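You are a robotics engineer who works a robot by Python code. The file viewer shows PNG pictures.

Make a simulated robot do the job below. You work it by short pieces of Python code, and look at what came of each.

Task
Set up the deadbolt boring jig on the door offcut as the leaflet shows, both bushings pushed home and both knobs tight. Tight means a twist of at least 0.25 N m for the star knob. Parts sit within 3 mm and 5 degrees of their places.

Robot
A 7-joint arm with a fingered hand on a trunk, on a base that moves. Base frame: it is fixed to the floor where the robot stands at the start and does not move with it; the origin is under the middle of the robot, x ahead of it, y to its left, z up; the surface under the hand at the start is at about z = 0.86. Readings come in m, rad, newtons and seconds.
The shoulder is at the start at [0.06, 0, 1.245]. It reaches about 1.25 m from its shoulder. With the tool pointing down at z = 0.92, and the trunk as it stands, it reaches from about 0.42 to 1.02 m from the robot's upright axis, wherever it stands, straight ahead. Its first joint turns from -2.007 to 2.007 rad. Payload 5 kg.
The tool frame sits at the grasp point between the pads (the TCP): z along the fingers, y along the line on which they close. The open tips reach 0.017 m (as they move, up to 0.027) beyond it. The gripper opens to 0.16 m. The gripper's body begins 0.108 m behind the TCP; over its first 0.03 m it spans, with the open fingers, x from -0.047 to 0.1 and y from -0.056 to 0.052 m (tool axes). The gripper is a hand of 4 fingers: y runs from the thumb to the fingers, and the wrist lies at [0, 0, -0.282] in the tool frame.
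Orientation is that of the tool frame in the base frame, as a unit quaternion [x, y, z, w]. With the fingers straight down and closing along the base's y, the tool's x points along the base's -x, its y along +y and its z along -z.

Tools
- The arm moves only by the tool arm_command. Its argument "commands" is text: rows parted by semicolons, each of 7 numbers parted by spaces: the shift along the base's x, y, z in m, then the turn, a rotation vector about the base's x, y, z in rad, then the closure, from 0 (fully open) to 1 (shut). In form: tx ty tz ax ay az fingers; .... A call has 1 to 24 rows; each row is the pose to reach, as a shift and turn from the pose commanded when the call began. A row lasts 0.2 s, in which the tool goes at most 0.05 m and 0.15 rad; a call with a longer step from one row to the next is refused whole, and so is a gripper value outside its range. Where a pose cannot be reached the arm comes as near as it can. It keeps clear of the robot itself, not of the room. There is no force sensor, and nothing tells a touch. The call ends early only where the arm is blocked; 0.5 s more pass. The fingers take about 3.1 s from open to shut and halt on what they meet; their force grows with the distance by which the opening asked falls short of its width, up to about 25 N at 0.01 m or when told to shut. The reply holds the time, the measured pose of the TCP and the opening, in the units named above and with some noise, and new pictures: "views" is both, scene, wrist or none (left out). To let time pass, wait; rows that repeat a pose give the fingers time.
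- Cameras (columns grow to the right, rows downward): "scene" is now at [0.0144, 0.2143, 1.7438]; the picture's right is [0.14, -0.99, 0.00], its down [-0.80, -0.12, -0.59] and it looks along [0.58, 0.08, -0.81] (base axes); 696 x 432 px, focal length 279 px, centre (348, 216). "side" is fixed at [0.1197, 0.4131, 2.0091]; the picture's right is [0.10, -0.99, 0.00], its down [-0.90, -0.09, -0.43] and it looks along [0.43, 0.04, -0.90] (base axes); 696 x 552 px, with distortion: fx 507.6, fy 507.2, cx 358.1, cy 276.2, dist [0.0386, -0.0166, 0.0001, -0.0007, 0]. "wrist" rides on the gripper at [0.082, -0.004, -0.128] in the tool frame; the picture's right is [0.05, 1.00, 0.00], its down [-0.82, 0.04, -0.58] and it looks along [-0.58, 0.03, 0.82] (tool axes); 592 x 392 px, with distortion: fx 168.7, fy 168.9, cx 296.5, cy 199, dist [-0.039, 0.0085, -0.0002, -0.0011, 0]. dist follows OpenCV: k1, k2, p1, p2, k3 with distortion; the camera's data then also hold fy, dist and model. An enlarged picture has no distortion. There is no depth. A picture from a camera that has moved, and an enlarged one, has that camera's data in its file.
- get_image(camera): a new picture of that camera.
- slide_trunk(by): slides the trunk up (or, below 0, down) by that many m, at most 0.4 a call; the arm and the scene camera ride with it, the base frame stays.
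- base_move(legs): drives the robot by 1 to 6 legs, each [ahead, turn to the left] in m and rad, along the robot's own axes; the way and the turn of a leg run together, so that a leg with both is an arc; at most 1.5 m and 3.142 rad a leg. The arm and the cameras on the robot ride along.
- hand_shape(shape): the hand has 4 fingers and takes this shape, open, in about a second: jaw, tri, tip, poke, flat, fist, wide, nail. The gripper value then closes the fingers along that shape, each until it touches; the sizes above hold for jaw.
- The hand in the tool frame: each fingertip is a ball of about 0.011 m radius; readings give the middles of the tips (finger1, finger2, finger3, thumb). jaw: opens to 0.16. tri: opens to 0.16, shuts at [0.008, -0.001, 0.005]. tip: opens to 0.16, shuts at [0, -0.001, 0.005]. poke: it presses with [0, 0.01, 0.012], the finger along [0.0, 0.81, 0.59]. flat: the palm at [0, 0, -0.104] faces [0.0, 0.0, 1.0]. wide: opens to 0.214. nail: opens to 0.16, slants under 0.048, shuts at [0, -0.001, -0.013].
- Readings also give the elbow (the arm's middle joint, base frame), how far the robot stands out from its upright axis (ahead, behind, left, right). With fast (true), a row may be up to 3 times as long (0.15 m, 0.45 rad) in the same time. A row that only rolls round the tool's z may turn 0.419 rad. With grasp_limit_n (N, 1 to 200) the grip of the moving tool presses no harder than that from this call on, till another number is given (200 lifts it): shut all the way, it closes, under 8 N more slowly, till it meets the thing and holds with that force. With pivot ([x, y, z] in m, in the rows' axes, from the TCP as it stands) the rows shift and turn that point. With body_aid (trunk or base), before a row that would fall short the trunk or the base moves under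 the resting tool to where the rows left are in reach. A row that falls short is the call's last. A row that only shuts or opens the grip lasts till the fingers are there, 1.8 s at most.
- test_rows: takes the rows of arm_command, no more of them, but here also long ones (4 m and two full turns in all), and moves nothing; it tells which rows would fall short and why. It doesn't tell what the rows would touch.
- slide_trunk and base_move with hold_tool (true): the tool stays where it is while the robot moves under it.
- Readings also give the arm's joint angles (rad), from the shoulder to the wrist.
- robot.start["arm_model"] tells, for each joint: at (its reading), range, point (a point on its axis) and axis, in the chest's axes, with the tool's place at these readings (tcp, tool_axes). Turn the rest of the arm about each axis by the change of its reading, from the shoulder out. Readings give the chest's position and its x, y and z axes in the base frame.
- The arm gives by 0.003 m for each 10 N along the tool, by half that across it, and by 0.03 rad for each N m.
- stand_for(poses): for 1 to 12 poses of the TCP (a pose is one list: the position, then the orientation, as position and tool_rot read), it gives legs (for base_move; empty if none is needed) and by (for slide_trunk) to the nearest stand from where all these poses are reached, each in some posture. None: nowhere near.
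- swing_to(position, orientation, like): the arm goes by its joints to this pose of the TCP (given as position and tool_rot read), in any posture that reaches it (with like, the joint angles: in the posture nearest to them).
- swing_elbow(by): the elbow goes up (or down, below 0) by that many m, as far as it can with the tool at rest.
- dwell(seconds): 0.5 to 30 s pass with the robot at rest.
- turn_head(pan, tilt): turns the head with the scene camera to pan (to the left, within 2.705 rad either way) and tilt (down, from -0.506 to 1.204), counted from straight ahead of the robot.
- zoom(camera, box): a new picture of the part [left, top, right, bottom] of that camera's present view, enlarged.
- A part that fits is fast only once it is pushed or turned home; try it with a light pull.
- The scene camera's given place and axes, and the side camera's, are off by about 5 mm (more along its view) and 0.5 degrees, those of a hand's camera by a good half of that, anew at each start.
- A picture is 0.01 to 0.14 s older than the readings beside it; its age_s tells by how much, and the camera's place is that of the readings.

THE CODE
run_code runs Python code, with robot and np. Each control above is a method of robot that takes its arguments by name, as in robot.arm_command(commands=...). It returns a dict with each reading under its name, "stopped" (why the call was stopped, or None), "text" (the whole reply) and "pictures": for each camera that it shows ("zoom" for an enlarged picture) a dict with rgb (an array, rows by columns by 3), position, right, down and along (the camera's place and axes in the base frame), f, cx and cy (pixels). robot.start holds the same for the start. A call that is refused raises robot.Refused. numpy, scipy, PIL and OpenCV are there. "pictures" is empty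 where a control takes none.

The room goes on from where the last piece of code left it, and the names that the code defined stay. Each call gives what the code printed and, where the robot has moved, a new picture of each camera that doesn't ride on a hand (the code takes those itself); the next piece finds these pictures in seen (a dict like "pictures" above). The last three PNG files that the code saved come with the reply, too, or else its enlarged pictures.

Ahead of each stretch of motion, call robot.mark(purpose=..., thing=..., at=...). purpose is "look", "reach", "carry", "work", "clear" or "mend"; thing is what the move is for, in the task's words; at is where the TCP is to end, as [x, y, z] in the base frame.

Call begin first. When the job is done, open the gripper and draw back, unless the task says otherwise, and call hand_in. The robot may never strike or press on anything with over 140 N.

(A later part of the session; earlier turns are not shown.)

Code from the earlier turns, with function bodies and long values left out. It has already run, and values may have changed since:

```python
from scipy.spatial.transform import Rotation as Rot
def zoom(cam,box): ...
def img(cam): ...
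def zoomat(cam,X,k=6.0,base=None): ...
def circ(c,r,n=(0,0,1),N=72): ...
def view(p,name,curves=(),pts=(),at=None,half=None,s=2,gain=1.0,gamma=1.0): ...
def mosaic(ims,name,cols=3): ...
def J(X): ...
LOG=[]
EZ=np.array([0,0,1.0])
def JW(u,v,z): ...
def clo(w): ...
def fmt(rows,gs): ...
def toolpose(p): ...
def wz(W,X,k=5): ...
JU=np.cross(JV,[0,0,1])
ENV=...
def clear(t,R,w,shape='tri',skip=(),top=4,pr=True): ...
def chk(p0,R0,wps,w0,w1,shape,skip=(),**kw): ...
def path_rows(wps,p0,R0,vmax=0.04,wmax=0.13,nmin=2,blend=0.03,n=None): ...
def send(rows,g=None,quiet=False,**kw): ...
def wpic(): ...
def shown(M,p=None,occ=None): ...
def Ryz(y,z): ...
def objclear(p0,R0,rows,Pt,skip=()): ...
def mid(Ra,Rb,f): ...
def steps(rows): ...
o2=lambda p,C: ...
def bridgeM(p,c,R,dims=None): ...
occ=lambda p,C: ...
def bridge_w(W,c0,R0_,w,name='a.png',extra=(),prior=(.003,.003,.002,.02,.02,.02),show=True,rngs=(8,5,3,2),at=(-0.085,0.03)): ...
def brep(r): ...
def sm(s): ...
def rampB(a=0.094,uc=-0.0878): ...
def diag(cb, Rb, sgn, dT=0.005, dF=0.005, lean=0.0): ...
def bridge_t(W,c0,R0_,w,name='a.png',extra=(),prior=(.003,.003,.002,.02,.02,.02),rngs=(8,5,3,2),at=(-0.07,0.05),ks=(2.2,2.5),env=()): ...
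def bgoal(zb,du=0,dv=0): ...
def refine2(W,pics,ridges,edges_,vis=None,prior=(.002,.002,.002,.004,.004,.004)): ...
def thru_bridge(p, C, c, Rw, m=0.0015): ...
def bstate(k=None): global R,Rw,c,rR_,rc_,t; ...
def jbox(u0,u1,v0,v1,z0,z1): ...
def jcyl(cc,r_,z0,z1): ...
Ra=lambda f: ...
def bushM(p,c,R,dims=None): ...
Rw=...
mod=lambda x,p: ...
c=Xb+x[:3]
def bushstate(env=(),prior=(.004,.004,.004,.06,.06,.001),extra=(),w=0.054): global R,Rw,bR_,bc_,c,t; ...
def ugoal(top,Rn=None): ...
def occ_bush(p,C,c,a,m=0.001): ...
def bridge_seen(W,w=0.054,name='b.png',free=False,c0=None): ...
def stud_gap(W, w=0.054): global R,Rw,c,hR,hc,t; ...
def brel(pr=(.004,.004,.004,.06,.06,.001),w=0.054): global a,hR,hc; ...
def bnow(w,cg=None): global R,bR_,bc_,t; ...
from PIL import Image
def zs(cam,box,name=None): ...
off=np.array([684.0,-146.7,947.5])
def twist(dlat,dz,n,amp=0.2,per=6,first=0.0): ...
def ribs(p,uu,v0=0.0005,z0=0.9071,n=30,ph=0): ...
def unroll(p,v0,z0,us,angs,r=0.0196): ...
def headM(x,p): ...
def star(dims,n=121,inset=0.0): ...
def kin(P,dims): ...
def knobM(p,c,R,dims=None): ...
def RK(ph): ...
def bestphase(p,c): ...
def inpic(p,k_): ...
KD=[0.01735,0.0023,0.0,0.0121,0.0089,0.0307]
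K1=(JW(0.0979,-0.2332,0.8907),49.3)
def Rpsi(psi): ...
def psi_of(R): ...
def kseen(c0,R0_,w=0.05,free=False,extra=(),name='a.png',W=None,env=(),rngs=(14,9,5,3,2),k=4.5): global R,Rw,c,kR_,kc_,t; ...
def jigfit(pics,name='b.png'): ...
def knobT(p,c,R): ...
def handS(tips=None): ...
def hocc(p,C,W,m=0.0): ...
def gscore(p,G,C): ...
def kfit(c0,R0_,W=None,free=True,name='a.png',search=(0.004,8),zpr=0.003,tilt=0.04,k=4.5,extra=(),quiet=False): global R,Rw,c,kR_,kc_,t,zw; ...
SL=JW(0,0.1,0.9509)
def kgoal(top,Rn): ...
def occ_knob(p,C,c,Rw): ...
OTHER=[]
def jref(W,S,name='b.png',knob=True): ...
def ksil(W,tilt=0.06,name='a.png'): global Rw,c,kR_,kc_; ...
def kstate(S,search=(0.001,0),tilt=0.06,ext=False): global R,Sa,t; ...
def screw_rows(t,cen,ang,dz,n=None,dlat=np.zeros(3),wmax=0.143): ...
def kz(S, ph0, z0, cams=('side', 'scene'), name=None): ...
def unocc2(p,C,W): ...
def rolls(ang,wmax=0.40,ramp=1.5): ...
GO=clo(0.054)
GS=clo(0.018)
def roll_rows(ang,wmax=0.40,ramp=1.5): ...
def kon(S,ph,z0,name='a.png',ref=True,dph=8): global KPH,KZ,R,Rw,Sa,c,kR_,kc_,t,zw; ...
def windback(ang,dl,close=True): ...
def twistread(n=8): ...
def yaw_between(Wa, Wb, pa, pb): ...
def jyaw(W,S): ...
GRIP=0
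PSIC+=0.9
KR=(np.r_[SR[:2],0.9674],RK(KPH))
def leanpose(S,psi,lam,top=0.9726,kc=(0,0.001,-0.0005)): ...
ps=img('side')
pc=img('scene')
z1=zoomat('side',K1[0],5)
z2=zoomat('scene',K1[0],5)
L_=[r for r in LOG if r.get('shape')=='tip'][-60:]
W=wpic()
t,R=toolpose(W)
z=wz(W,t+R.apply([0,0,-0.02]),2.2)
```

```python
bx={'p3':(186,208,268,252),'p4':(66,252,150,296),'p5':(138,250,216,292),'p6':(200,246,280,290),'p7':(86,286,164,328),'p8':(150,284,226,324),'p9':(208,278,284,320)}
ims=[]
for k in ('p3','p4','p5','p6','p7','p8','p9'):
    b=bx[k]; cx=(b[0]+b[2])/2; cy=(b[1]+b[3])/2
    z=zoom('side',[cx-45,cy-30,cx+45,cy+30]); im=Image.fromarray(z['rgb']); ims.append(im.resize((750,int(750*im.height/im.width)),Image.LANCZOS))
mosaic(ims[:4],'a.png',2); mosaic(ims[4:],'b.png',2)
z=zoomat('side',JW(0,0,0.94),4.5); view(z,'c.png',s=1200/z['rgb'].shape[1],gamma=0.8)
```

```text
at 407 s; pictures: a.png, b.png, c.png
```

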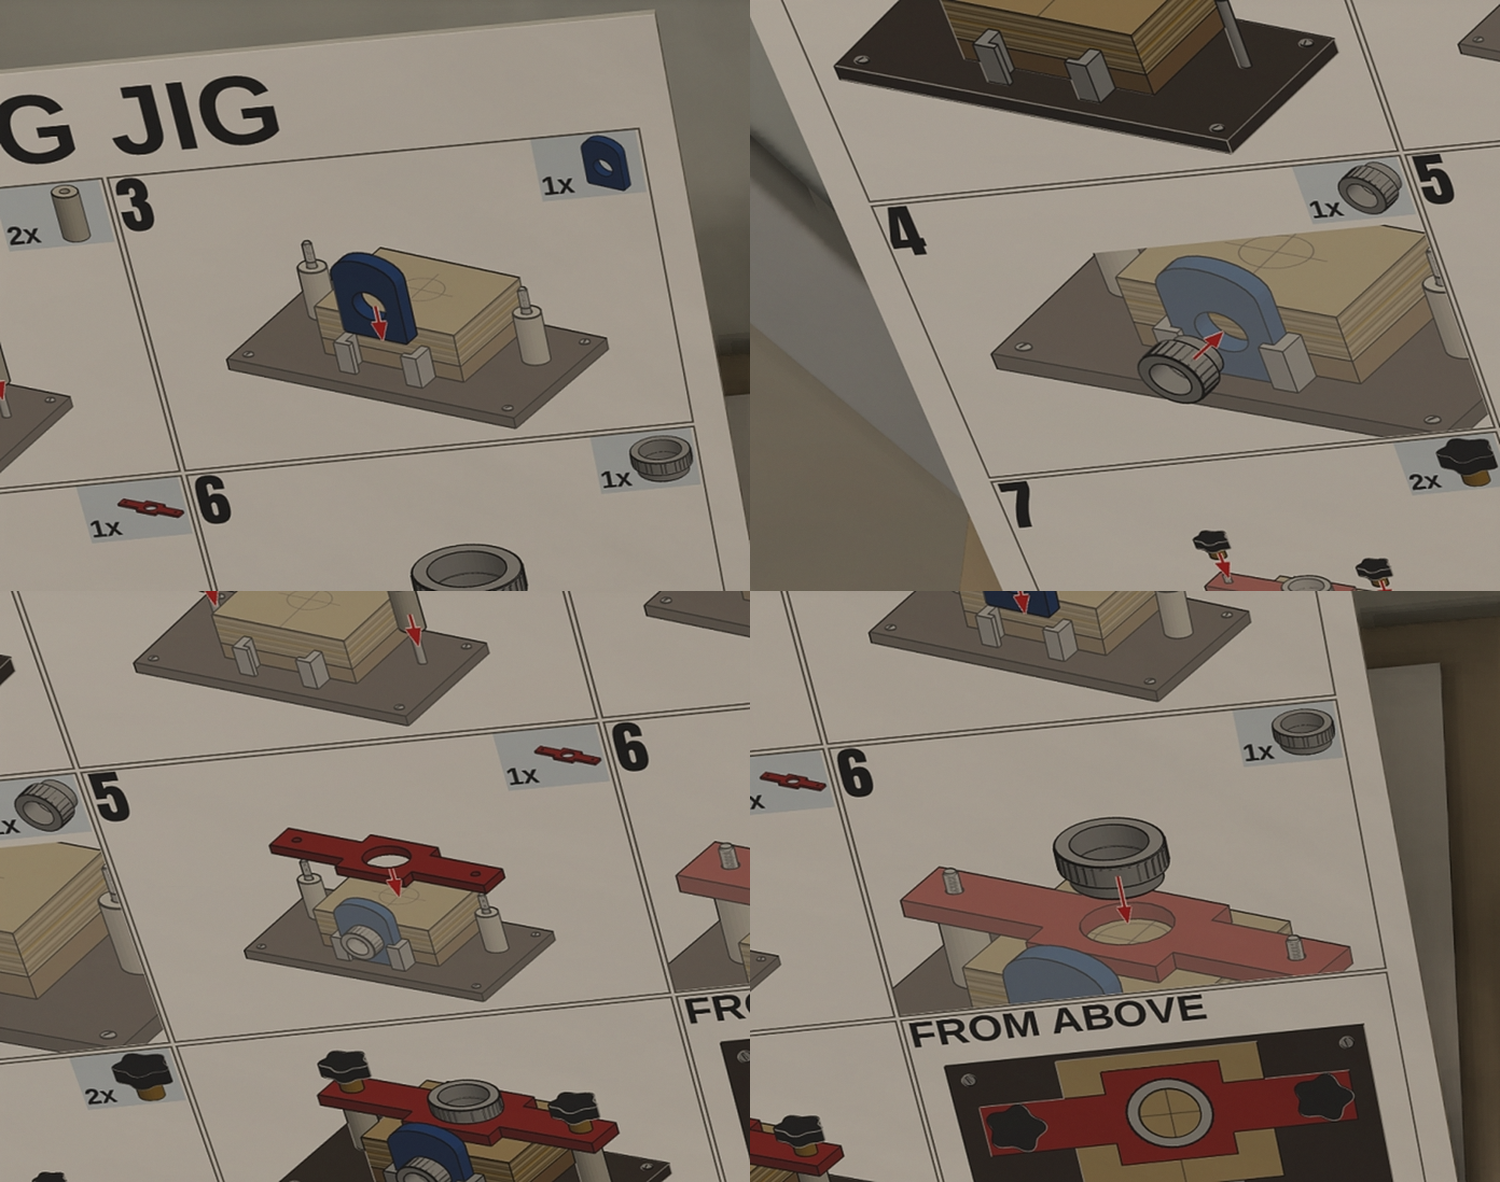

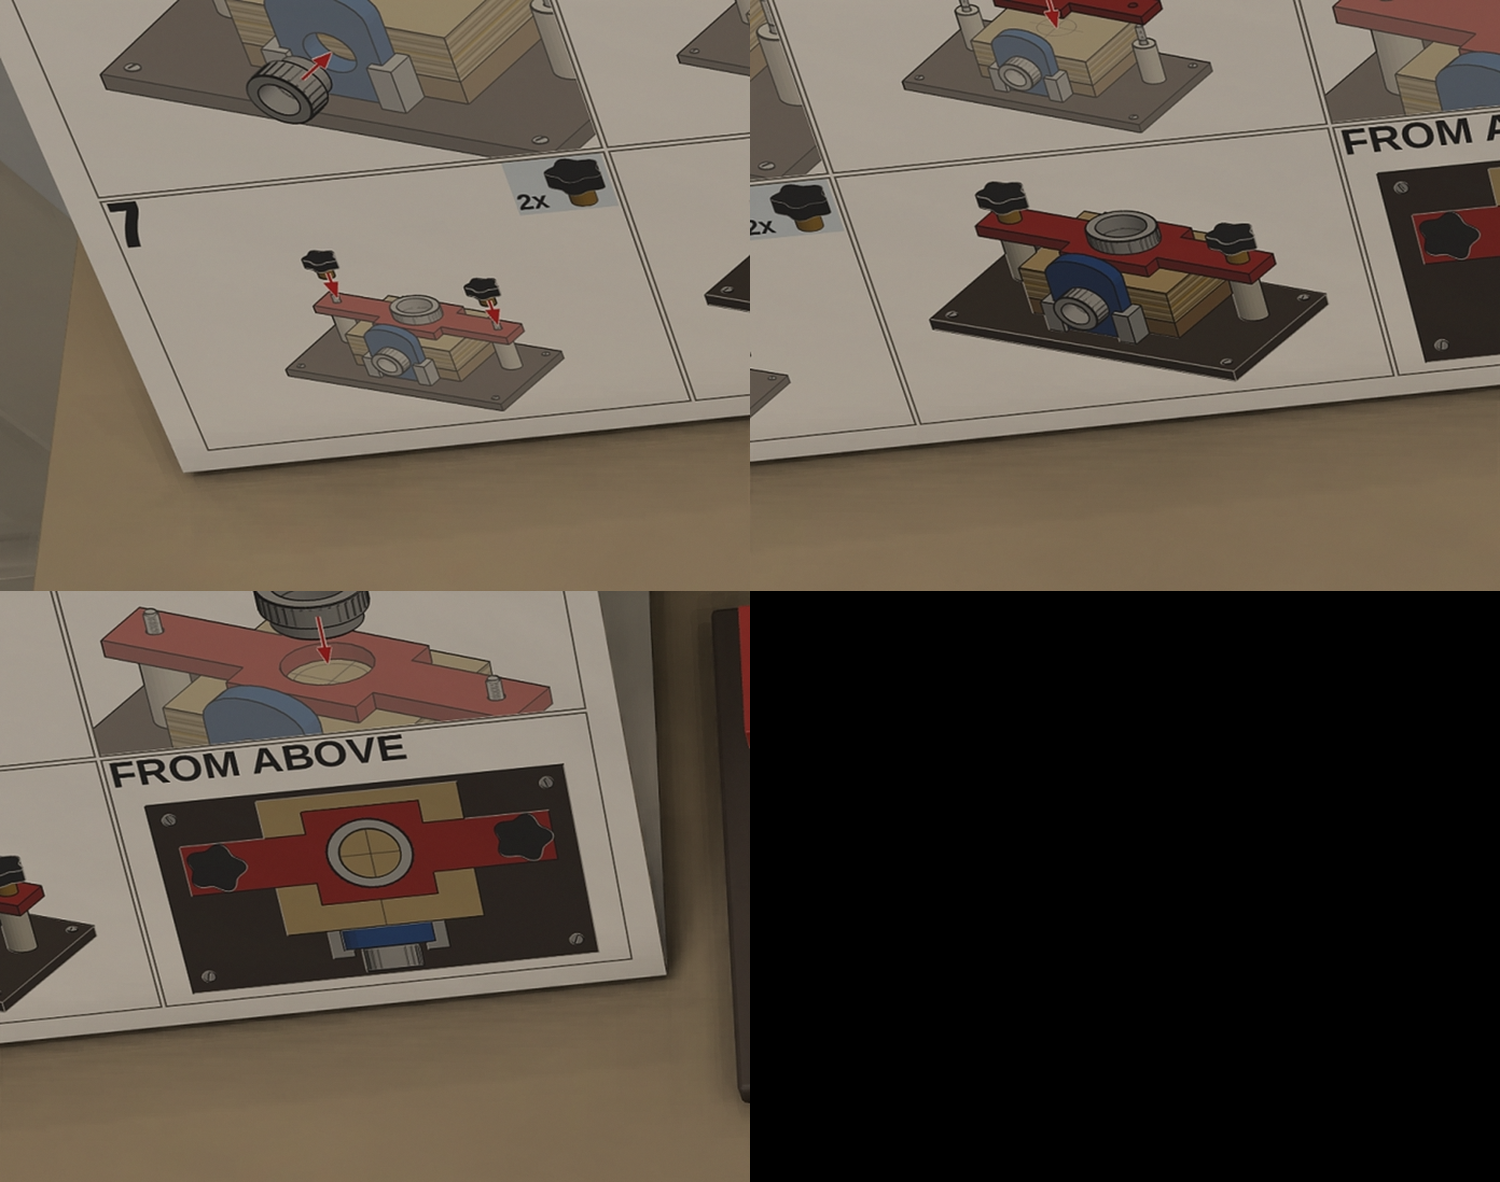

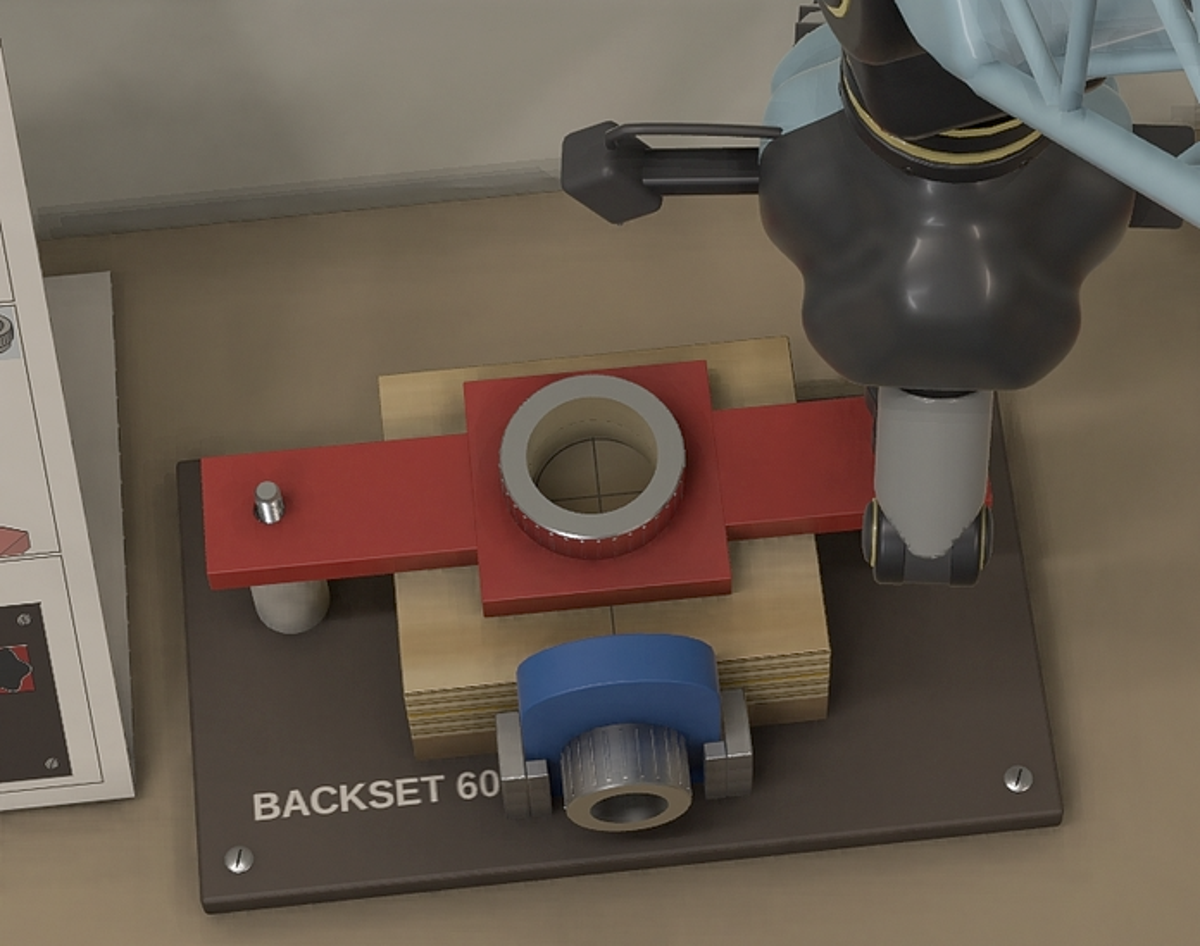

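```python
W=wpic(); t,R=toolpose(W); print(J(t),psi_of(R))
cK,phK=K1
for lam in(-8,-10,-12,-14):
    for psi in (121.3,):
        tg,Rg=leanpose(cK,psi,lam,cK[2],kc=(0,-0.004,-0.0003))
        print(psi,lam,np.round(J(tg),4)); clear(tg,Rg,0.052,'tip',skip=('knob1',),top=5); clear(tg,Rg,0.03,'jaw',skip=('knob1',),top=3)
tg,Rg=leanpose(cK,121.3,-10,cK[2],kc=(0,-0.004,-0.0003))
th=tg+EZ*0.035-JU*0.004
wps=[(t+EZ*0.035,R),(JW(0.012,-0.17,1.005),mid(R,Rg,0.55)),(JW(0.07,-0.225,0.975),mid(R,Rg,0.97)),(th,Rg)]
rows=chk(t,R,wps,0.056,0.052,'tip',vmax=0.04,wmax=0.14,blend=0.025); print(steps(rows))
for i,r_ in enumerate(rows):
    print(i,np.round(J(t+r_[:3]),3),round(psi_of(Rot.from_rotvec(r_[3:])*R)),clear(t+r_[:3],Rot.from_rotvec(r_[3:])*R,0.056,'tip',pr=False)[:2])
print(robot.test_rows(commands=fmt(rows,[GRIP]*len(rows)))['text'])
```

```text
[-0.003  -0.0981  0.9669] -8.341658330283261
121.3 -8 [ 0.0953 -0.2301  0.8904]
[(9.0, 'table', 'f1'), (11.0, 'wall', 'palm'), (11.7, 'wall', 'back'), (13.2, 'table', 'f2'), (13.7, 'table', 'th')]
[(9.0, 'table', 'f1'), (11.0, 'wall', 'palm'), (11.7, 'wall', 'back')]
121.3 -10 [ 0.0951 -0.2302  0.8903]
[(8.0, 'table', 'f1'), (13.2, 'table', 'f2'), (13.7, 'table', 'th'), (14.9, 'wall', 'palm'), (15.9, 'wall', 'back')]
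[(8.0, 'table', 'f1'), (13.2, 'table', 'f2'), (13.7, 'table', 'th')]
121.3 -12 [ 0.095  -0.2303  0.8903]
[(7.0, 'table', 'f1'), (13.2, 'table', 'f2'), (13.7, 'table', 'th'), (16.8, 'plate', 'f1'), (17.4, 'plate', 'f3')]
[(7.0, 'table', 'f1'), (13.2, 'table', 'f2'), (13.7, 'table', 'th')]
121.3 -14 [ 0.0949 -0.2304  0.8903]
[(6.0, 'table', 'f1'), (13.2, 'table', 'f2'), (13.7, 'table', 'th'), (15.7, 'plate', 'f1'), (18.0, 'plate', 'f3')]
[(6.0, 'table', 'f1'), (13.2, 'table', 'f2'), (13.7, 'table', 'th')]
20 rows; least clearance [(0.5, 'knobR', 'f1', 14), (2.1, 'knobR', 'f1', 15), (3.9, 'knobR', 'f1', 17)]
(np.float64(0.029083509502165837), 0.13946512619530554)
0 [-0.003 -0.098  0.977] -8 [(4.8, 'knobR', 'f2'), (12.3, 'knobR', 'th')]
1 [-0.003 -0.1    0.998] -7 [(18.3, 'knobR', 'f2'), (19.7, 'wall', 'f1')]
2 [-0.001 -0.107  1.002] 1 [(20.6, 'wall', 'f3'), (21.3, 'wall', 'f1')]
3 [ 0.001 -0.115  1.003] 9 [(16.4, 'wall', 'f3'), (25.0, 'knobR', 'f2')]
4 [ 0.002 -0.123  1.003] 17 [(14.7, 'wall', 'f3'), (26.4, 'knobR', 'f2')]
5 [ 0.004 -0.131  1.003] 24 [(15.4, 'wall', 'f3'), (27.4, 'knobR', 'f2')]
6 [ 0.006 -0.139  1.004] 32 [(18.5, 'wall', 'f3'), (28.3, 'knobR', 'f2')]
7 [ 0.007 -0.147  1.004] 40 [(24.0, 'wall', 'f3'), (29.0, 'knobR', 'f2')]
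8 [ 0.009 -0.155  1.004] 48 [(29.8, 'knobR', 'f2'), (31.7, 'wall', 'f3')]
9 [ 0.011 -0.163  1.005] 56 [(30.8, 'knobR', 'f2'), (31.8, 'knobR', 'f1')]
10 [ 0.014 -0.171  1.004] 64 [(24.8, 'knobR', 'f1'), (32.1, 'knobR', 'f2')]
11 [ 0.022 -0.18   1.   ] 72 [(17.4, 'knobR', 'f1'), (34.0, 'knobR', 'f2')]
12 [ 0.031 -0.188  0.995] 80 [(11.3, 'knobR', 'f1'), (30.2, 'studR', 'f1')]
13 [ 0.039 -0.196  0.991] 88 [(6.0, 'knobR', 'f1'), (23.5, 'studR', 'f1')]
14 [ 0.048 -0.204  0.987] 96 [(0.5, 'knobR', 'f1'), (20.5, 'studR', 'f1')]
15 [ 0.056 -0.212  0.982] 104 [(2.1, 'knobR', 'f1'), (24.3, 'studR', 'f1')]
16 [ 0.065 -0.22   0.978] 112 [(10.5, 'knobR', 'f1'), (28.0, 'knobR', 'f3')]
17 [ 0.076 -0.226  0.961] 118 [(3.9, 'knobR', 'f1'), (14.2, 'knobR', 'f3')]
18 [ 0.087 -0.229  0.934] 121 [(8.1, 'knobR', 'f1'), (9.0, 'bridgeA', 'f1')]
19 [ 0.091 -0.23   0.925] 121 [(9.8, 'bridgeA', 'f1'), (10.2, 'knobR', 'f1')]
every row is in reach
fingertips at the last pose, as now bent (base frame): [[0.676, 0.37, 0.936], [0.759, 0.331, 0.921], [0.722, 0.408, 0.943], [0.813, 0.272, 0.923]]
at 407 s; pictures: scene, side
```

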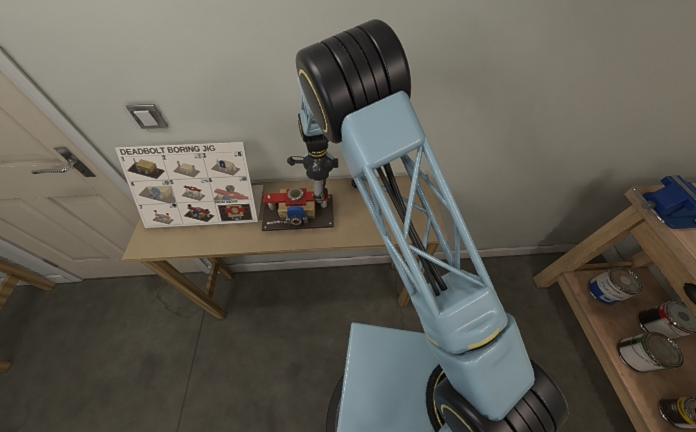

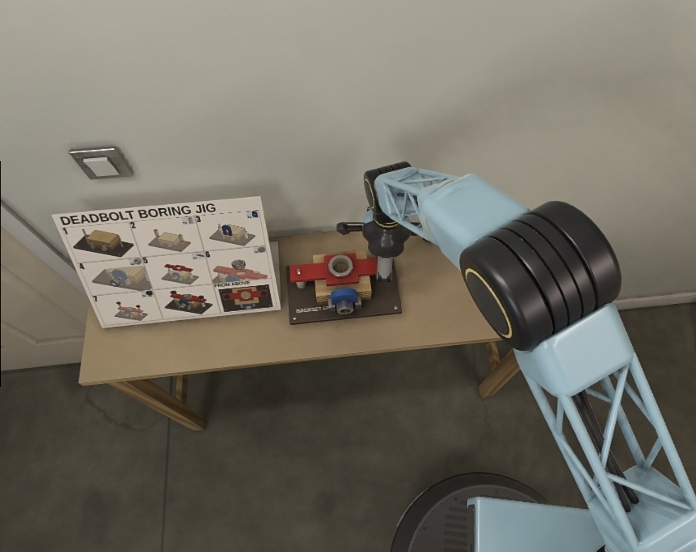

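```python
for lam in(-8,-10,-12):
    for psi in (85.3,88,91,94):
        tg,Rg=leanpose(cK,psi,lam,cK[2],kc=(0,0.0008,-0.0003))
        print(psi,lam,clear(tg,Rg,0.052,'tip',skip=('knob1',),pr=False)[:4])
tg,Rg=leanpose(cK,89,-10,cK[2],kc=(0,0.0008,-0.0003))
th=tg+EZ*0.036-JU*0.005
wps=[(t+EZ*0.033,R),(JW(0.018,-0.17,1.0),mid(R,Rg,0.6)),(JW(0.07,-0.222,0.968),mid(R,Rg,0.98)),(th,Rg)]
rows=chk(t,R,wps,0.056,0.052,'tip',vmax=0.04,wmax=0.135,blend=0.025); print(steps(rows))
for i,r_ in enumerate(rows):
    print(i,np.round(J(t+r_[:3]),3),round(psi_of(Rot.from_rotvec(r_[3:])*R)),clear(t+r_[:3],Rot.from_rotvec(r_[3:])*R,0.056,'tip',pr=False)[:2])
```

```text
85.3 -8 [(6.8, 'wall', 'back'), (8.5, 'wall', 'f3'), (9.0, 'table', 'f1'), (13.2, 'table', 'f2')]
88 -8 [(6.9, 'wall', 'back'), (9.0, 'table', 'f1'), (11.4, 'plate', 'f1'), (12.6, 'wall', 'f3')]
91 -8 [(6.9, 'wall', 'back'), (8.4, 'plate', 'f1'), (9.0, 'table', 'f1'), (13.2, 'table', 'f2')]
94 -8 [(6.6, 'plate', 'f1'), (6.7, 'wall', 'back'), (9.0, 'table', 'f1'), (13.2, 'table', 'f2')]
85.3 -10 [(8.0, 'table', 'f1'), (8.6, 'wall', 'f3'), (11.7, 'wall', 'back'), (13.2, 'table', 'f2')]
88 -10 [(8.0, 'table', 'f1'), (11.2, 'plate', 'f1'), (11.8, 'wall', 'back'), (12.8, 'wall', 'f3')]
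91 -10 [(8.0, 'table', 'f1'), (8.2, 'plate', 'f1'), (11.8, 'wall', 'back'), (13.2, 'table', 'f2')]
94 -10 [(6.3, 'plate', 'f1'), (8.0, 'table', 'f1'), (11.6, 'wall', 'back'), (13.2, 'table', 'f2')]
85.3 -12 [(7.0, 'table', 'f1'), (8.8, 'wall', 'f3'), (13.2, 'table', 'f2'), (13.7, 'table', 'th')]
88 -12 [(7.0, 'table', 'f1'), (11.1, 'plate', 'f1'), (12.9, 'wall', 'f3'), (13.2, 'table', 'f2')]
91 -12 [(7.0, 'table', 'f1'), (8.0, 'plate', 'f1'), (13.2, 'table', 'f2'), (13.7, 'table', 'th')]
94 -12 [(6.0, 'plate', 'f1'), (7.0, 'table', 'f1'), (13.2, 'table', 'f2'), (13.7, 'table', 'th')]
17 rows; least clearance [(4.7, 'knobR', 'f2', 0), (10.4, 'wall', 'f3', 5), (11.3, 'wall', 'f3', 4)]
(np.float64(0.027341809366702604), 0.12980082815829933)
0 [-0.003 -0.098  0.976] -8 [(4.7, 'knobR', 'f2'), (12.2, 'knobR', 'th')]
1 [-0.002 -0.1    0.996] -7 [(16.8, 'knobR', 'f2'), (19.5, 'wall', 'f1')]
2 [ 0.    -0.109  1.   ] 0 [(19.7, 'wall', 'f3'), (19.9, 'wall', 'f1')]
3 [ 0.003 -0.118  1.   ] 7 [(14.5, 'wall', 'f3'), (22.3, 'wall', 'f1')]
4 [ 0.005 -0.127  1.   ] 15 [(11.3, 'wall', 'f3'), (26.8, 'wall', 'f1')]
5 [ 0.008 -0.136  1.   ] 22 [(10.4, 'wall', 'f3'), (29.1, 'knobR', 'f2')]
6 [ 0.011 -0.145  1.   ] 30 [(11.5, 'wall', 'f3'), (31.2, 'knobR', 'f2')]
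7 [ 0.013 -0.154  1.   ] 37 [(14.7, 'wall', 'f3'), (33.3, 'knobR', 'f2')]
8 [ 0.016 -0.163  1.   ] 45 [(19.9, 'wall', 'f3'), (35.6, 'knobR', 'f2')]
9 [ 0.021 -0.173  0.998] 52 [(24.4, 'wall', 'f3'), (33.2, 'knobR', 'f1')]
10 [ 0.031 -0.183  0.992] 59 [(25.8, 'wall', 'f3'), (26.8, 'knobR', 'f1')]
11 [ 0.042 -0.194  0.986] 67 [(21.5, 'knobR', 'f1'), (28.1, 'wall', 'f3')]
12 [ 0.052 -0.204  0.979] 74 [(18.7, 'knobR', 'f1'), (31.7, 'wall', 'f3')]
13 [ 0.062 -0.214  0.973] 82 [(17.9, 'knobR', 'f1'), (26.4, 'bridgeA', 'f1')]
14 [ 0.075 -0.224  0.958] 87 [(17.3, 'knobR', 'f1'), (23.8, 'bridgeA', 'f1')]
15 [ 0.088 -0.232  0.935] 89 [(21.2, 'wall', 'back'), (23.1, 'wall', 'f3')]
16 [ 0.092 -0.234  0.926] 89 [(16.9, 'wall', 'back'), (19.3, 'wall', 'f3')]
at 407 s; pictures: none, as the robot has not moved
```

```python
tg,Rg=leanpose(cK,87.5,-10,cK[2],kc=(0,0.0008,-0.0003))
th=tg+EZ*0.036-JU*0.004
wps=[(t+EZ*0.033+JU*0.001,R),(JW(0.002,-0.160,1.0),mid(R,Rg,0.5)),(JW(0.068,-0.222,0.968),mid(R,Rg,0.98)),(th,Rg)]
rows=chk(t,R,wps,0.056,0.052,'tip',vmax=0.04,wmax=0.135,blend=0.025); print(steps(rows))
print([clear(t+r_[:3],Rot.from_rotvec(r_[3:])*R,0.056,'tip',pr=False)[0] for r_ in rows])
robot.mark(purpose='reach',thing='second star knob',at=[float(x) for x in tg])
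r=send(rows,GRIP)
W195=kfit(cK,RK(phK),free=False,search=(0.003,8))
view(W195,'b.png',s=2,gamma=0.7)
print(J(tg),J(t))
```

```text
17 rows; least clearance [(4.9, 'knobR', 'f2', 0), (15.8, 'knobR', 'f2', 1), (15.8, 'wall', 'back', 16)]
(np.float64(0.027378097480582), 0.12842465783876403)
[(4.9, 'knobR', 'f2'), (17.0, 'knobR', 'f2'), (21.1, 'wall', 'f1'), (17.9, 'wall', 'f3'), (16.8, 'wall', 'f3'), (17.7, 'wall', 'f3'), (20.8, 'wall', 'f3'), (25.6, 'wall', 'f3'), (26.9, 'wall', 'f3'), (25.8, 'wall', 'f3'), (23.7, 'knobR', 'f1'), (20.2, 'knobR', 'f1'), (18.3, 'knobR', 'f1'), (18.0, 'knobR', 'f1'), (19.0, 'knobR', 'f1'), (20.2, 'wall', 'f3'), (15.8, 'wall', 'back')]
{'t': 410.7, 'stopped': None, 'position': [0.7875, 0.2987, 0.9281], 'tool_rot': [-0.084, 0.992, 0.007, 0.09], 'opening': 0.0569, 'joint angles': [-0.319, 0.876, 0.126, 1.578, -0.269, 0.531, -1.127]}
tips [[0.0302, 0.1244, -0.0151], [-0.0001, 0.0392, 0.0067], [-0.0304, 0.1248, -0.015], [-0.0002, -0.0411, 0.0047]] chest [-0.0004, 0.0005, 1.2456]
fit [-0.0005 -0.0002  0.0016  0.0008 -0.0017  0.0041] n [202] med 0.15
top [ 0.0972 -0.2318  0.8923] axis deg [0.1  0.02] lobe 49.5 in tool [ 0.0017 -0.001   0.0365] tool [ 0.0924 -0.2307  0.9286] psi 87.6 psi-valley 2.0
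[ 0.097  -0.234   0.8903] [ 0.0924 -0.2307  0.9286]
at 411 s; pictures: scene, side, a.png, b.png
```

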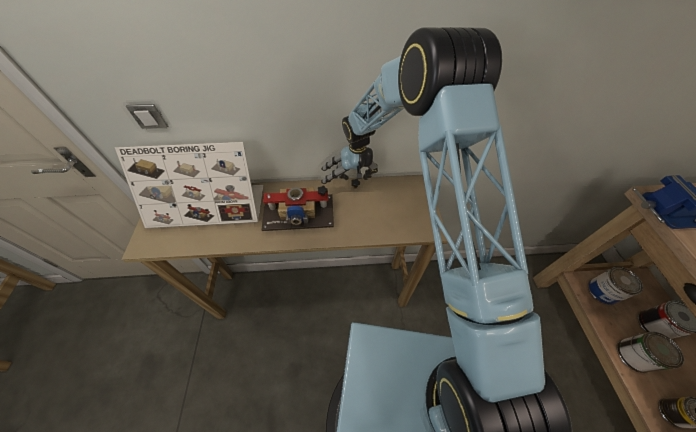

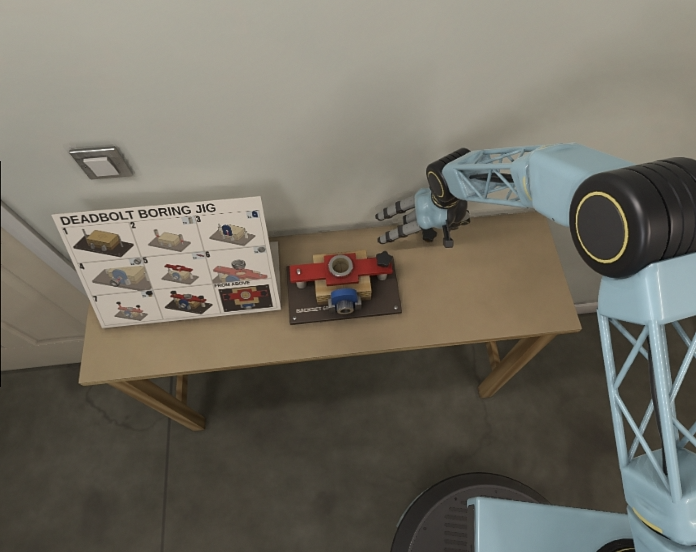

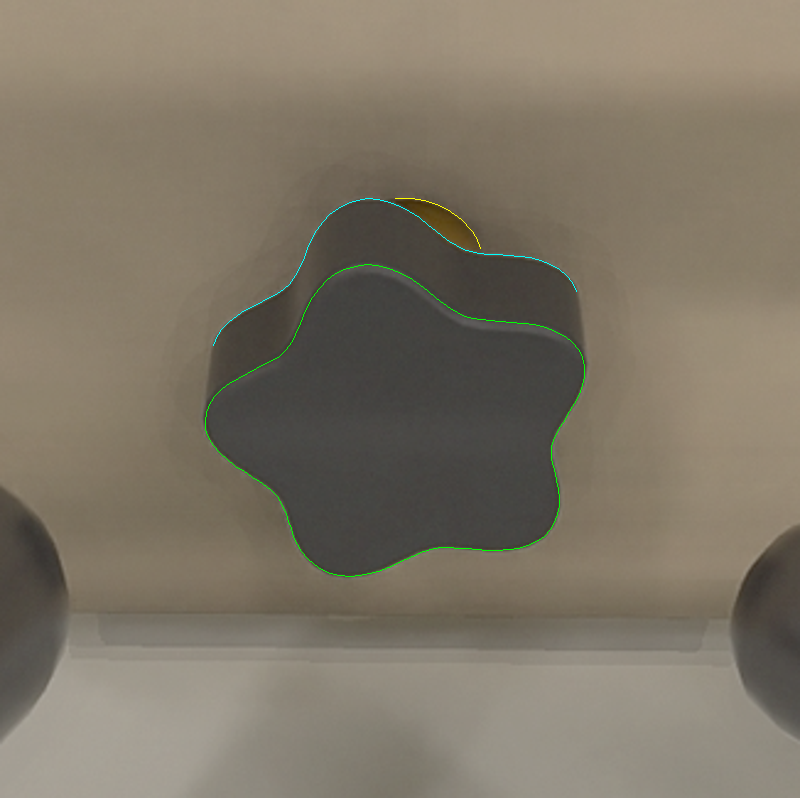

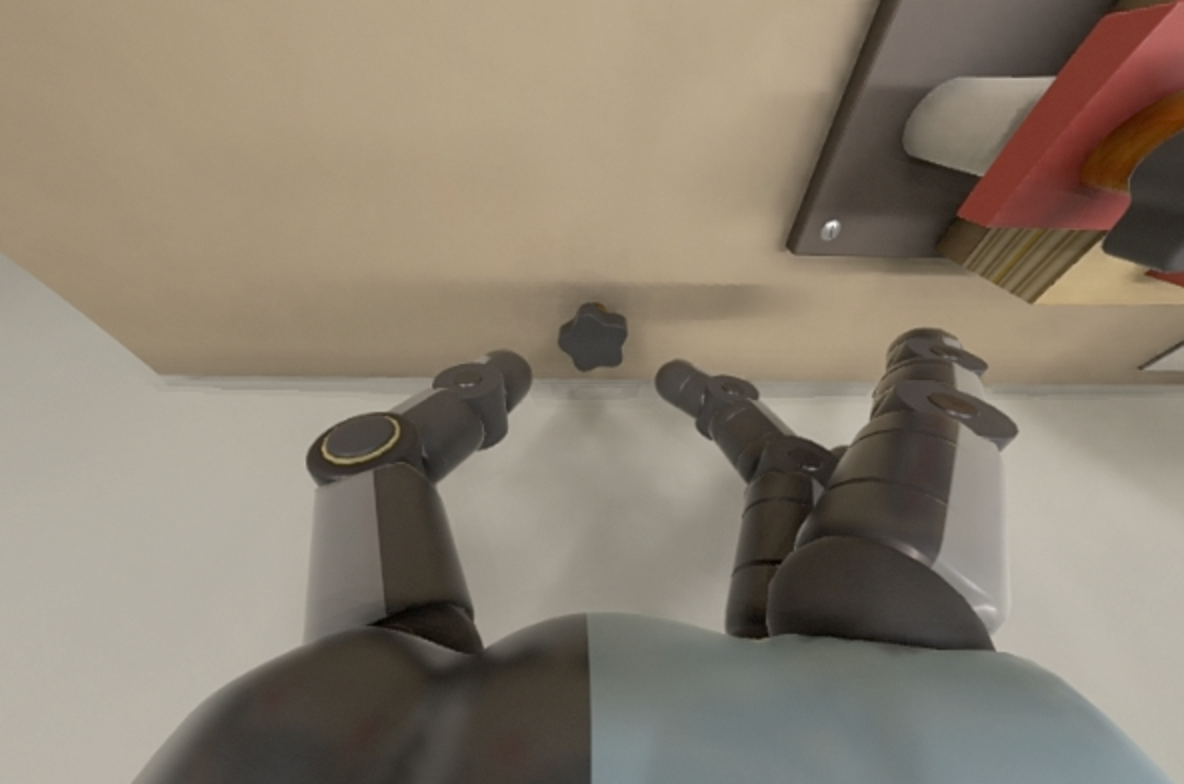

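```python
cK2=c.copy(); cK2[2]=0.8917
tg,Rg=leanpose(cK2,86.5,-10,cK2[2],kc=(0,0.0005,-0.0003))
clear(tg,Rg,0.05,'tip',skip=('knob1',))
rows=path_rows([(tg+EZ*0.012,Rg),(tg,Rg)],t,R,vmax=0.015,blend=0.006); print(len(rows),steps(rows))
r=send(rows,clo(0.05))
W196=kfit(cK2,RK(49.5),free=False,search=(0.002,4))
print(J(tg),J(t))
```

```text
[(9.0, 'table', 'f1'), (11.1, 'wall', 'f3'), (12.2, 'plate', 'f1'), (12.4, 'wall', 'back')]
5 (np.float64(0.012514293126735717), 0.008338173509027116)
{'t': 412.1, 'stopped': None, 'position': [0.7907, 0.2963, 0.8897], 'tool_rot': [-0.076, 0.993, 0.007, 0.089], 'opening': 0.0501, 'joint angles': [-0.326, 0.935, 0.11, 1.557, -0.274, 0.492, -1.107]}
tips [[0.0302, 0.1244, -0.0151], [-0.0004, 0.0349, 0.0066], [-0.0304, 0.1248, -0.015], [-0.0001, -0.0359, 0.0048]] chest [-0.0002, 0.0006, 1.2456]
fit [-0.0003  0.      0.0006 -0.0001 -0.0038  0.0019] n [225] med 0.16
top [ 0.0991 -0.2316  0.8923] axis deg [ 0.21 -0.05] lobe 49.6 in tool [-0.0015  0.0024 -0.0017] tool [ 0.0977 -0.2339  0.8904] psi 86.5 psi-valley 0.9
[ 0.0964 -0.2323  0.8913] [ 0.0977 -0.2339  0.8904]
at 412 s; pictures: scene, side, a.png
```

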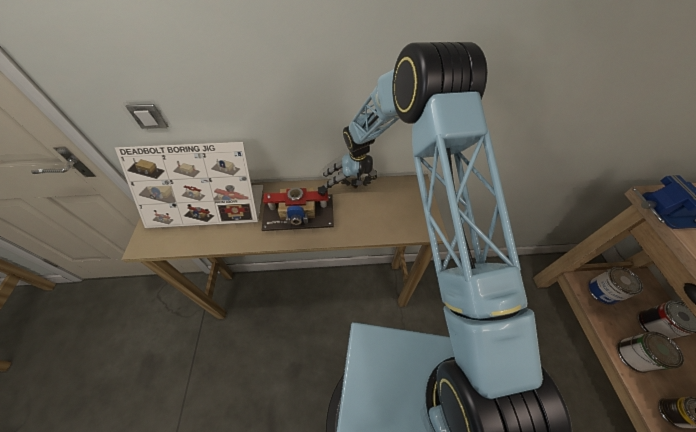

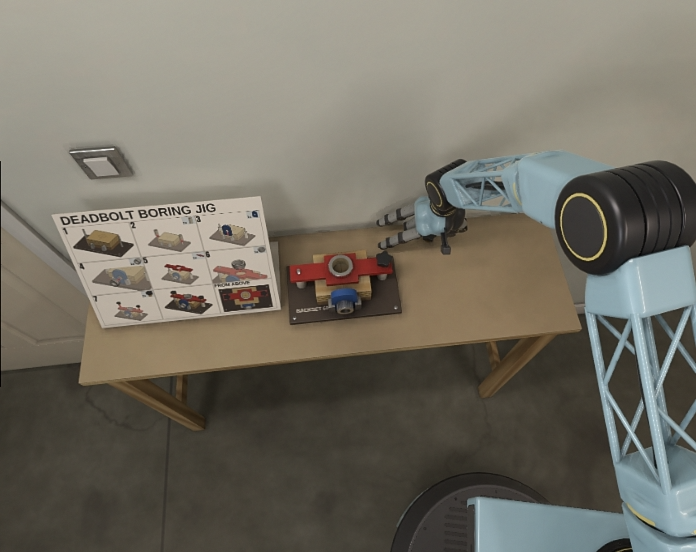

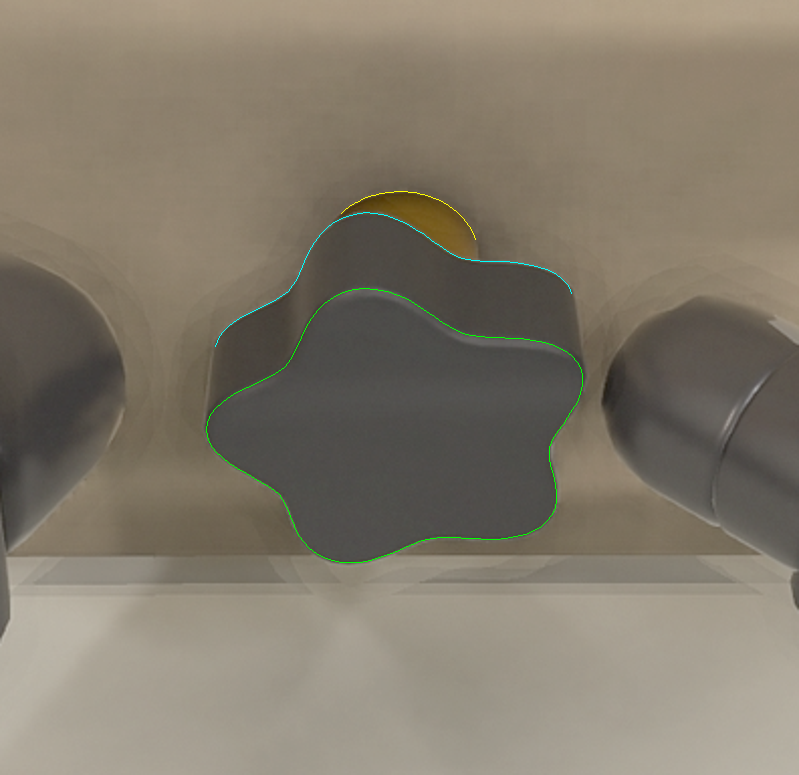

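```python
r=send([np.r_[0,0,0.001,0,0,0],np.r_[0,0,0.001,0,0,0]],[clo(0.040),GS],grasp_limit_n=200)
W197=kfit(c,Rw,free=True,search=(0.002,4),name=None,quiet=True); ksil(W197)
```

```text
{'t': 413.6, 'stopped': None, 'position': [0.7909, 0.2972, 0.8903], 'tool_rot': [-0.076, 0.993, 0.007, 0.089], 'opening': 0.0333, 'joint angles': [-0.326, 0.935, 0.11, 1.557, -0.274, 0.494, -1.107]}
tips [[0.0304, 0.1072, -0.0022], [-0.0004, 0.0259, 0.0067], [-0.0296, 0.1096, -0.0013], [-0.0003, -0.0285, 0.0037]] chest [-0.0002, 0.0006, 1.2456]
top [ 0.0979 -0.2344  0.8912] axis deg [ 0.11 -0.14] lobe 51.0 in tool [-0.0015 -0.0001 -0.0013] tool [ 0.0966 -0.2343  0.8897] psi 86.5 psi-valley -0.5
fit [ 0.0002  0.     -0.0002 -0.      0.0032 -0.0012  0.0002] n [190] med 0.16
top [ 0.0981 -0.2345  0.891 ] axis deg [-0.07 -0.1 ] lobe 50.9 in tool [-0.0017 -0.0001 -0.0011] psi 86.5 psi-valley -0.4
at 414 s; pictures: scene, side, a.png
```

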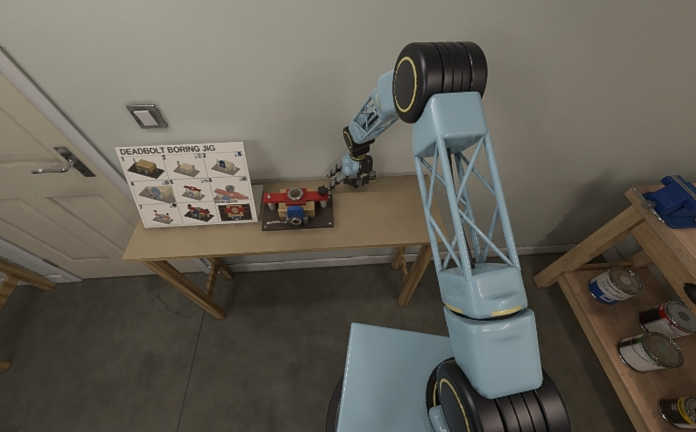

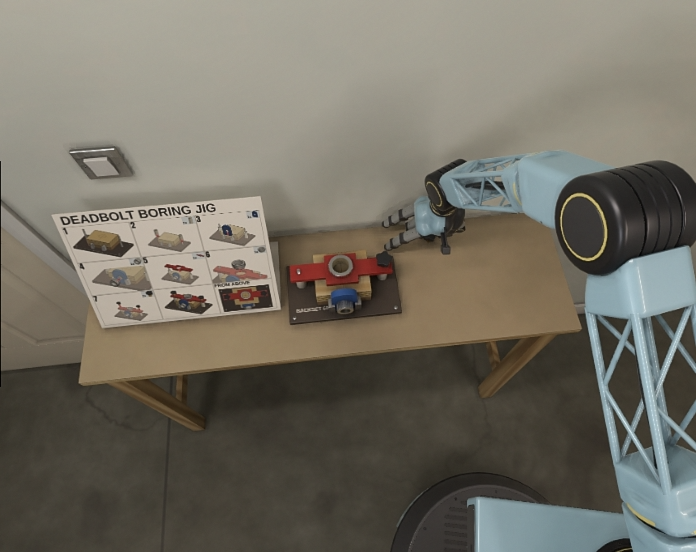

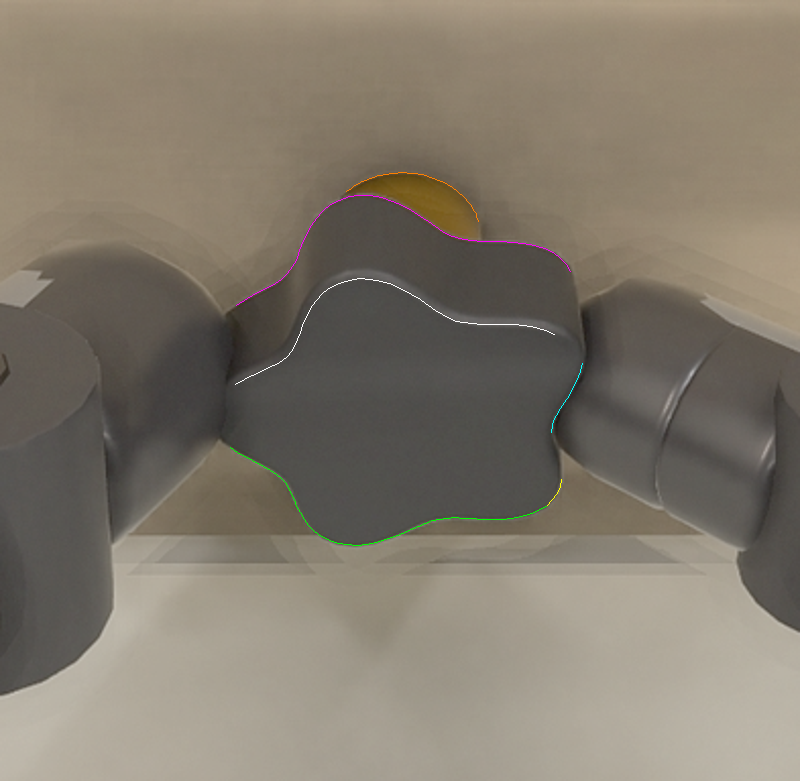

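```python
ENV.pop('knob1',None); OTHER=[KR]
for psi in range(115,216,8):
    tg,Rg=kgoal(np.r_[SL[:2],0.9716],leanpose(SL,psi,-10)[1])
    print(psi,clear(tg,Rg,0.033,'tip',skip=('studL',),pr=False)[:3])
tg,Rg=kgoal(np.r_[SL[:2],0.9905],leanpose(SL,186,-10)[1])
wps=[(t+EZ*0.085-JU*0.012,R),(JW(0.060,-0.17,1.025),mid(R,Rg,0.17)),(JW(0.012,0.02,1.025),mid(R,Rg,0.85)),(tg+EZ*0.015,Rg),(tg,Rg)]
rows=chk(t,R,wps,0.033,0.033,'tip',vmax=0.035,wmax=0.125,blend=0.02); print(steps(rows))
for i,r_ in enumerate(rows):
    print(i,np.round(J(t+r_[:3]),3),round(psi_of(Rot.from_rotvec(r_[3:])*R)),clear(t+r_[:3],Rot.from_rotvec(r_[3:])*R,0.033,'tip',pr=False)[:2])
Pk=np.r_[kc_+kR_.apply(star(KD)+[0,0,0.012]),kc_+kR_.apply(circ(np.array([0,0,0.0307]),0.009,EZ,16))]
objclear(t,R,rows,Pk)
print(robot.test_rows(commands=fmt(rows,[GRIP]*len(rows)))['text'])
```

```text
115 [(-1.2, 'leaflet', 'f3'), (14.3, 'leaflet', 'f2'), (16.6, 'bridgeA', 'f2')]
123 [(10.1, 'leaflet', 'f3'), (16.3, 'bridgeA', 'f2'), (16.6, 'bridgeA', 'th')]
131 [(16.2, 'bridgeA', 'f2'), (16.6, 'bridgeA', 'th'), (20.9, 'leaflet', 'f3')]
139 [(16.2, 'bridgeA', 'f2'), (16.6, 'bridgeA', 'th'), (28.3, 'leaflet', 'f2')]
147 [(16.4, 'bridgeA', 'f2'), (16.9, 'bridgeA', 'th'), (31.2, 'spL', 'f2')]
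155 [(16.6, 'bridgeA', 'f2'), (17.2, 'bridgeA', 'th'), (31.2, 'spL', 'f2')]
163 [(16.9, 'bridgeA', 'f2'), (17.5, 'bridgeA', 'th'), (31.2, 'spL', 'f2')]
171 [(17.0, 'bridgeA', 'f2'), (17.8, 'bridgeA', 'th'), (31.2, 'spL', 'f2')]
179 [(17.1, 'bridgeA', 'f2'), (17.9, 'bridgeA', 'th'), (31.2, 'spL', 'f2')]
187 [(17.0, 'bridgeA', 'f2'), (17.9, 'bridgeA', 'th'), (19.4, 'guide', 'f1')]
195 [(6.9, 'guide', 'f1'), (16.9, 'bridgeA', 'f2'), (17.7, 'bridgeA', 'th')]
203 [(-3.7, 'guide', 'f1'), (16.6, 'bridgeA', 'f2'), (17.4, 'bridgeA', 'th')]
211 [(-8.8, 'guide', 'f1'), (16.4, 'bridgeA', 'f2'), (17.0, 'bridgeA', 'th')]
20 rows; least clearance [(12.0, 'wall', 'f3', 0), (15.5, 'wall', 'f3', 1), (17.3, 'knobR', 'f1', 4)]
(np.float64(0.033262837122471224), 0.11881580051328193)
0 [ 0.095 -0.234  0.898] 87 [(12.0, 'wall', 'f3'), (13.7, 'wall', 'back')]
1 [ 0.092 -0.234  0.923] 87 [(15.5, 'wall', 'f3'), (17.2, 'wall', 'back')]
2 [ 0.087 -0.234  0.956] 87 [(20.2, 'wall', 'f3'), (21.8, 'wall', 'back')]
3 [ 0.081 -0.223  0.983] 89 [(27.6, 'knobR', 'f1'), (28.8, 'wall', 'back')]
4 [ 0.071 -0.199  1.003] 96 [(17.3, 'knobR', 'f1'), (38.1, 'wall', 'back')]
5 [ 0.062 -0.174  1.02 ] 103 [(30.5, 'knobR', 'f1'), (47.3, 'wall', 'back')]
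6 [ 0.056 -0.154  1.025] 109 [(35.1, 'knobR', 'f1'), (51.5, 'knobR', 'f2')]
7 [ 0.051 -0.135  1.025] 116 [(38.2, 'knobR', 'f1'), (44.6, 'knobR', 'f2')]
8 [ 0.046 -0.115  1.025] 123 [(42.1, 'knobR', 'f2'), (45.5, 'knobR', 'f1')]
9 [ 0.041 -0.096  1.025] 130 [(42.7, 'knobR', 'f2'), (51.8, 'guide', 'f1')]
10 [ 0.037 -0.077  1.025] 136 [(46.5, 'knobR', 'f2'), (47.4, 'guide', 'f1')]
11 [ 0.032 -0.058  1.025] 143 [(46.0, 'guide', 'f1'), (54.2, 'knobR', 'f2')]
12 [ 0.027 -0.039  1.025] 150 [(46.0, 'guide', 'f1'), (54.9, 'bushL', 'f2')]
13 [ 0.022 -0.02   1.025] 157 [(46.0, 'guide', 'f1'), (54.9, 'bushL', 'f2')]
14 [ 0.017 -0.001  1.025] 164 [(46.0, 'guide', 'f1'), (54.9, 'bushL', 'f2')]
15 [0.012 0.02  1.024] 170 [(45.2, 'guide', 'f1'), (54.0, 'bushL', 'f2')]
16 [0.008 0.049 1.017] 177 [(38.9, 'guide', 'f1'), (52.7, 'bushL', 'f2')]
17 [0.003 0.081 1.009] -177 [(34.8, 'guide', 'f1'), (46.9, 'studL', 'f2')]
18 [0.    0.096 0.996] -174 [(30.6, 'guide', 'f1'), (33.7, 'studL', 'f2')]
19 [0.    0.099 0.989] -174 [(27.7, 'guide', 'f1'), (28.2, 'studL', 'f2')]
object [(8.6, 'table'), (33.3, 'table'), (47.2, 'wall'), (53.8, 'wall'), (62.9, 'wall'), (71.8, 'knobR'), (56.9, 'knobR'), (43.8, 'knobR'), (35.1, 'knobR'), (31.4, 'knobR'), (32.2, 'knobR'), (37.9, 'knobR'), (43.5, 'bushL'), (42.6, 'bushL'), (42.6, 'bushL'), (41.7, 'bushL'), (37.2, 'bushL'), (28.4, 'studL'), (15.3, 'studL'), (9.7, 'studL')]
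every row is in reach
fingertips at the last pose, as now bent (base frame): [[0.534, 0.541, 0.988], [0.602, 0.595, 0.986], [0.514, 0.596, 0.999], [0.653, 0.611, 0.988]]
at 414 s; pictures: scene, side
```

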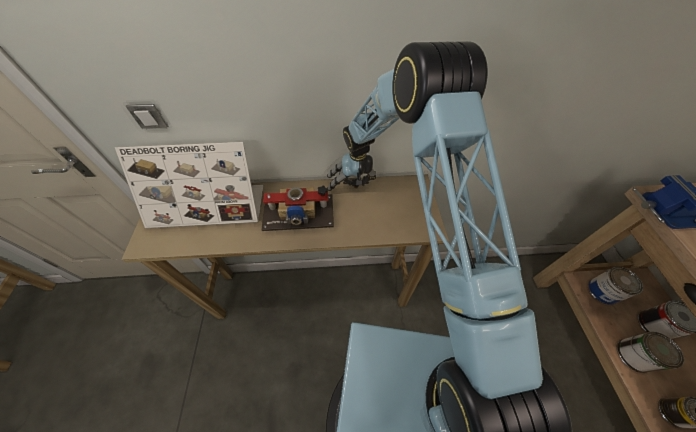

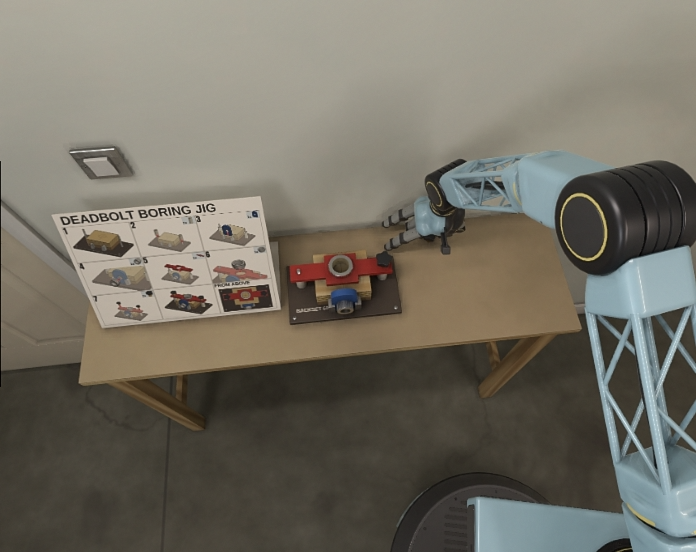

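```python
robot.mark(purpose='carry',thing='second star knob to the left stud',at=[float(x) for x in tg-EZ*0.018])
r=send(rows)
W198=kstate(SL,search=(0.002,4),ext=True)
```

```text
{'t': 418.2, 'stopped': None, 'position': [0.6265, 0.6025, 0.9908], 'tool_rot': [0.805, -0.587, -0.07, -0.053], 'opening': 0.033, 'joint angles': [-0.372, 1.011, 0.686, 1.353, -0.538, 0.887, -2.351]}
tips [[0.0306, 0.0949, 0.0052], [-0.0004, 0.0259, 0.0067], [-0.0298, 0.0965, 0.0043], [-0.0003, -0.0285, 0.0037]] chest [0.0016, 0.0, 1.2434]
top [-0.0022  0.0993  0.9919] axis deg [ 0.26 -0.02] lobe 6.3 in tool [-0.0015 -0.0001 -0.0016] tool [-0.0022  0.0982  0.99  ] psi -174.4 psi-valley -0.7
fit [-0.0001  0.0001 -0.0002  0.0021 -0.0031 -0.0025  0.0003] n [195] med 0.18
top [-0.0023  0.0995  0.9916] axis deg [0.46 0.06] lobe 6.2 in tool [-0.0016 -0.     -0.0013] psi -174.4 psi-valley -0.6
jig seen off by [ 1.52  0.14 -0.14] [ 0.02  0.6  -0.05]
boss end - stud top [-3.59 -0.63 10.18] short [-0.3 -0.4  0.2]
at 418 s; pictures: scene, side, a.png, b.png, c.png
```

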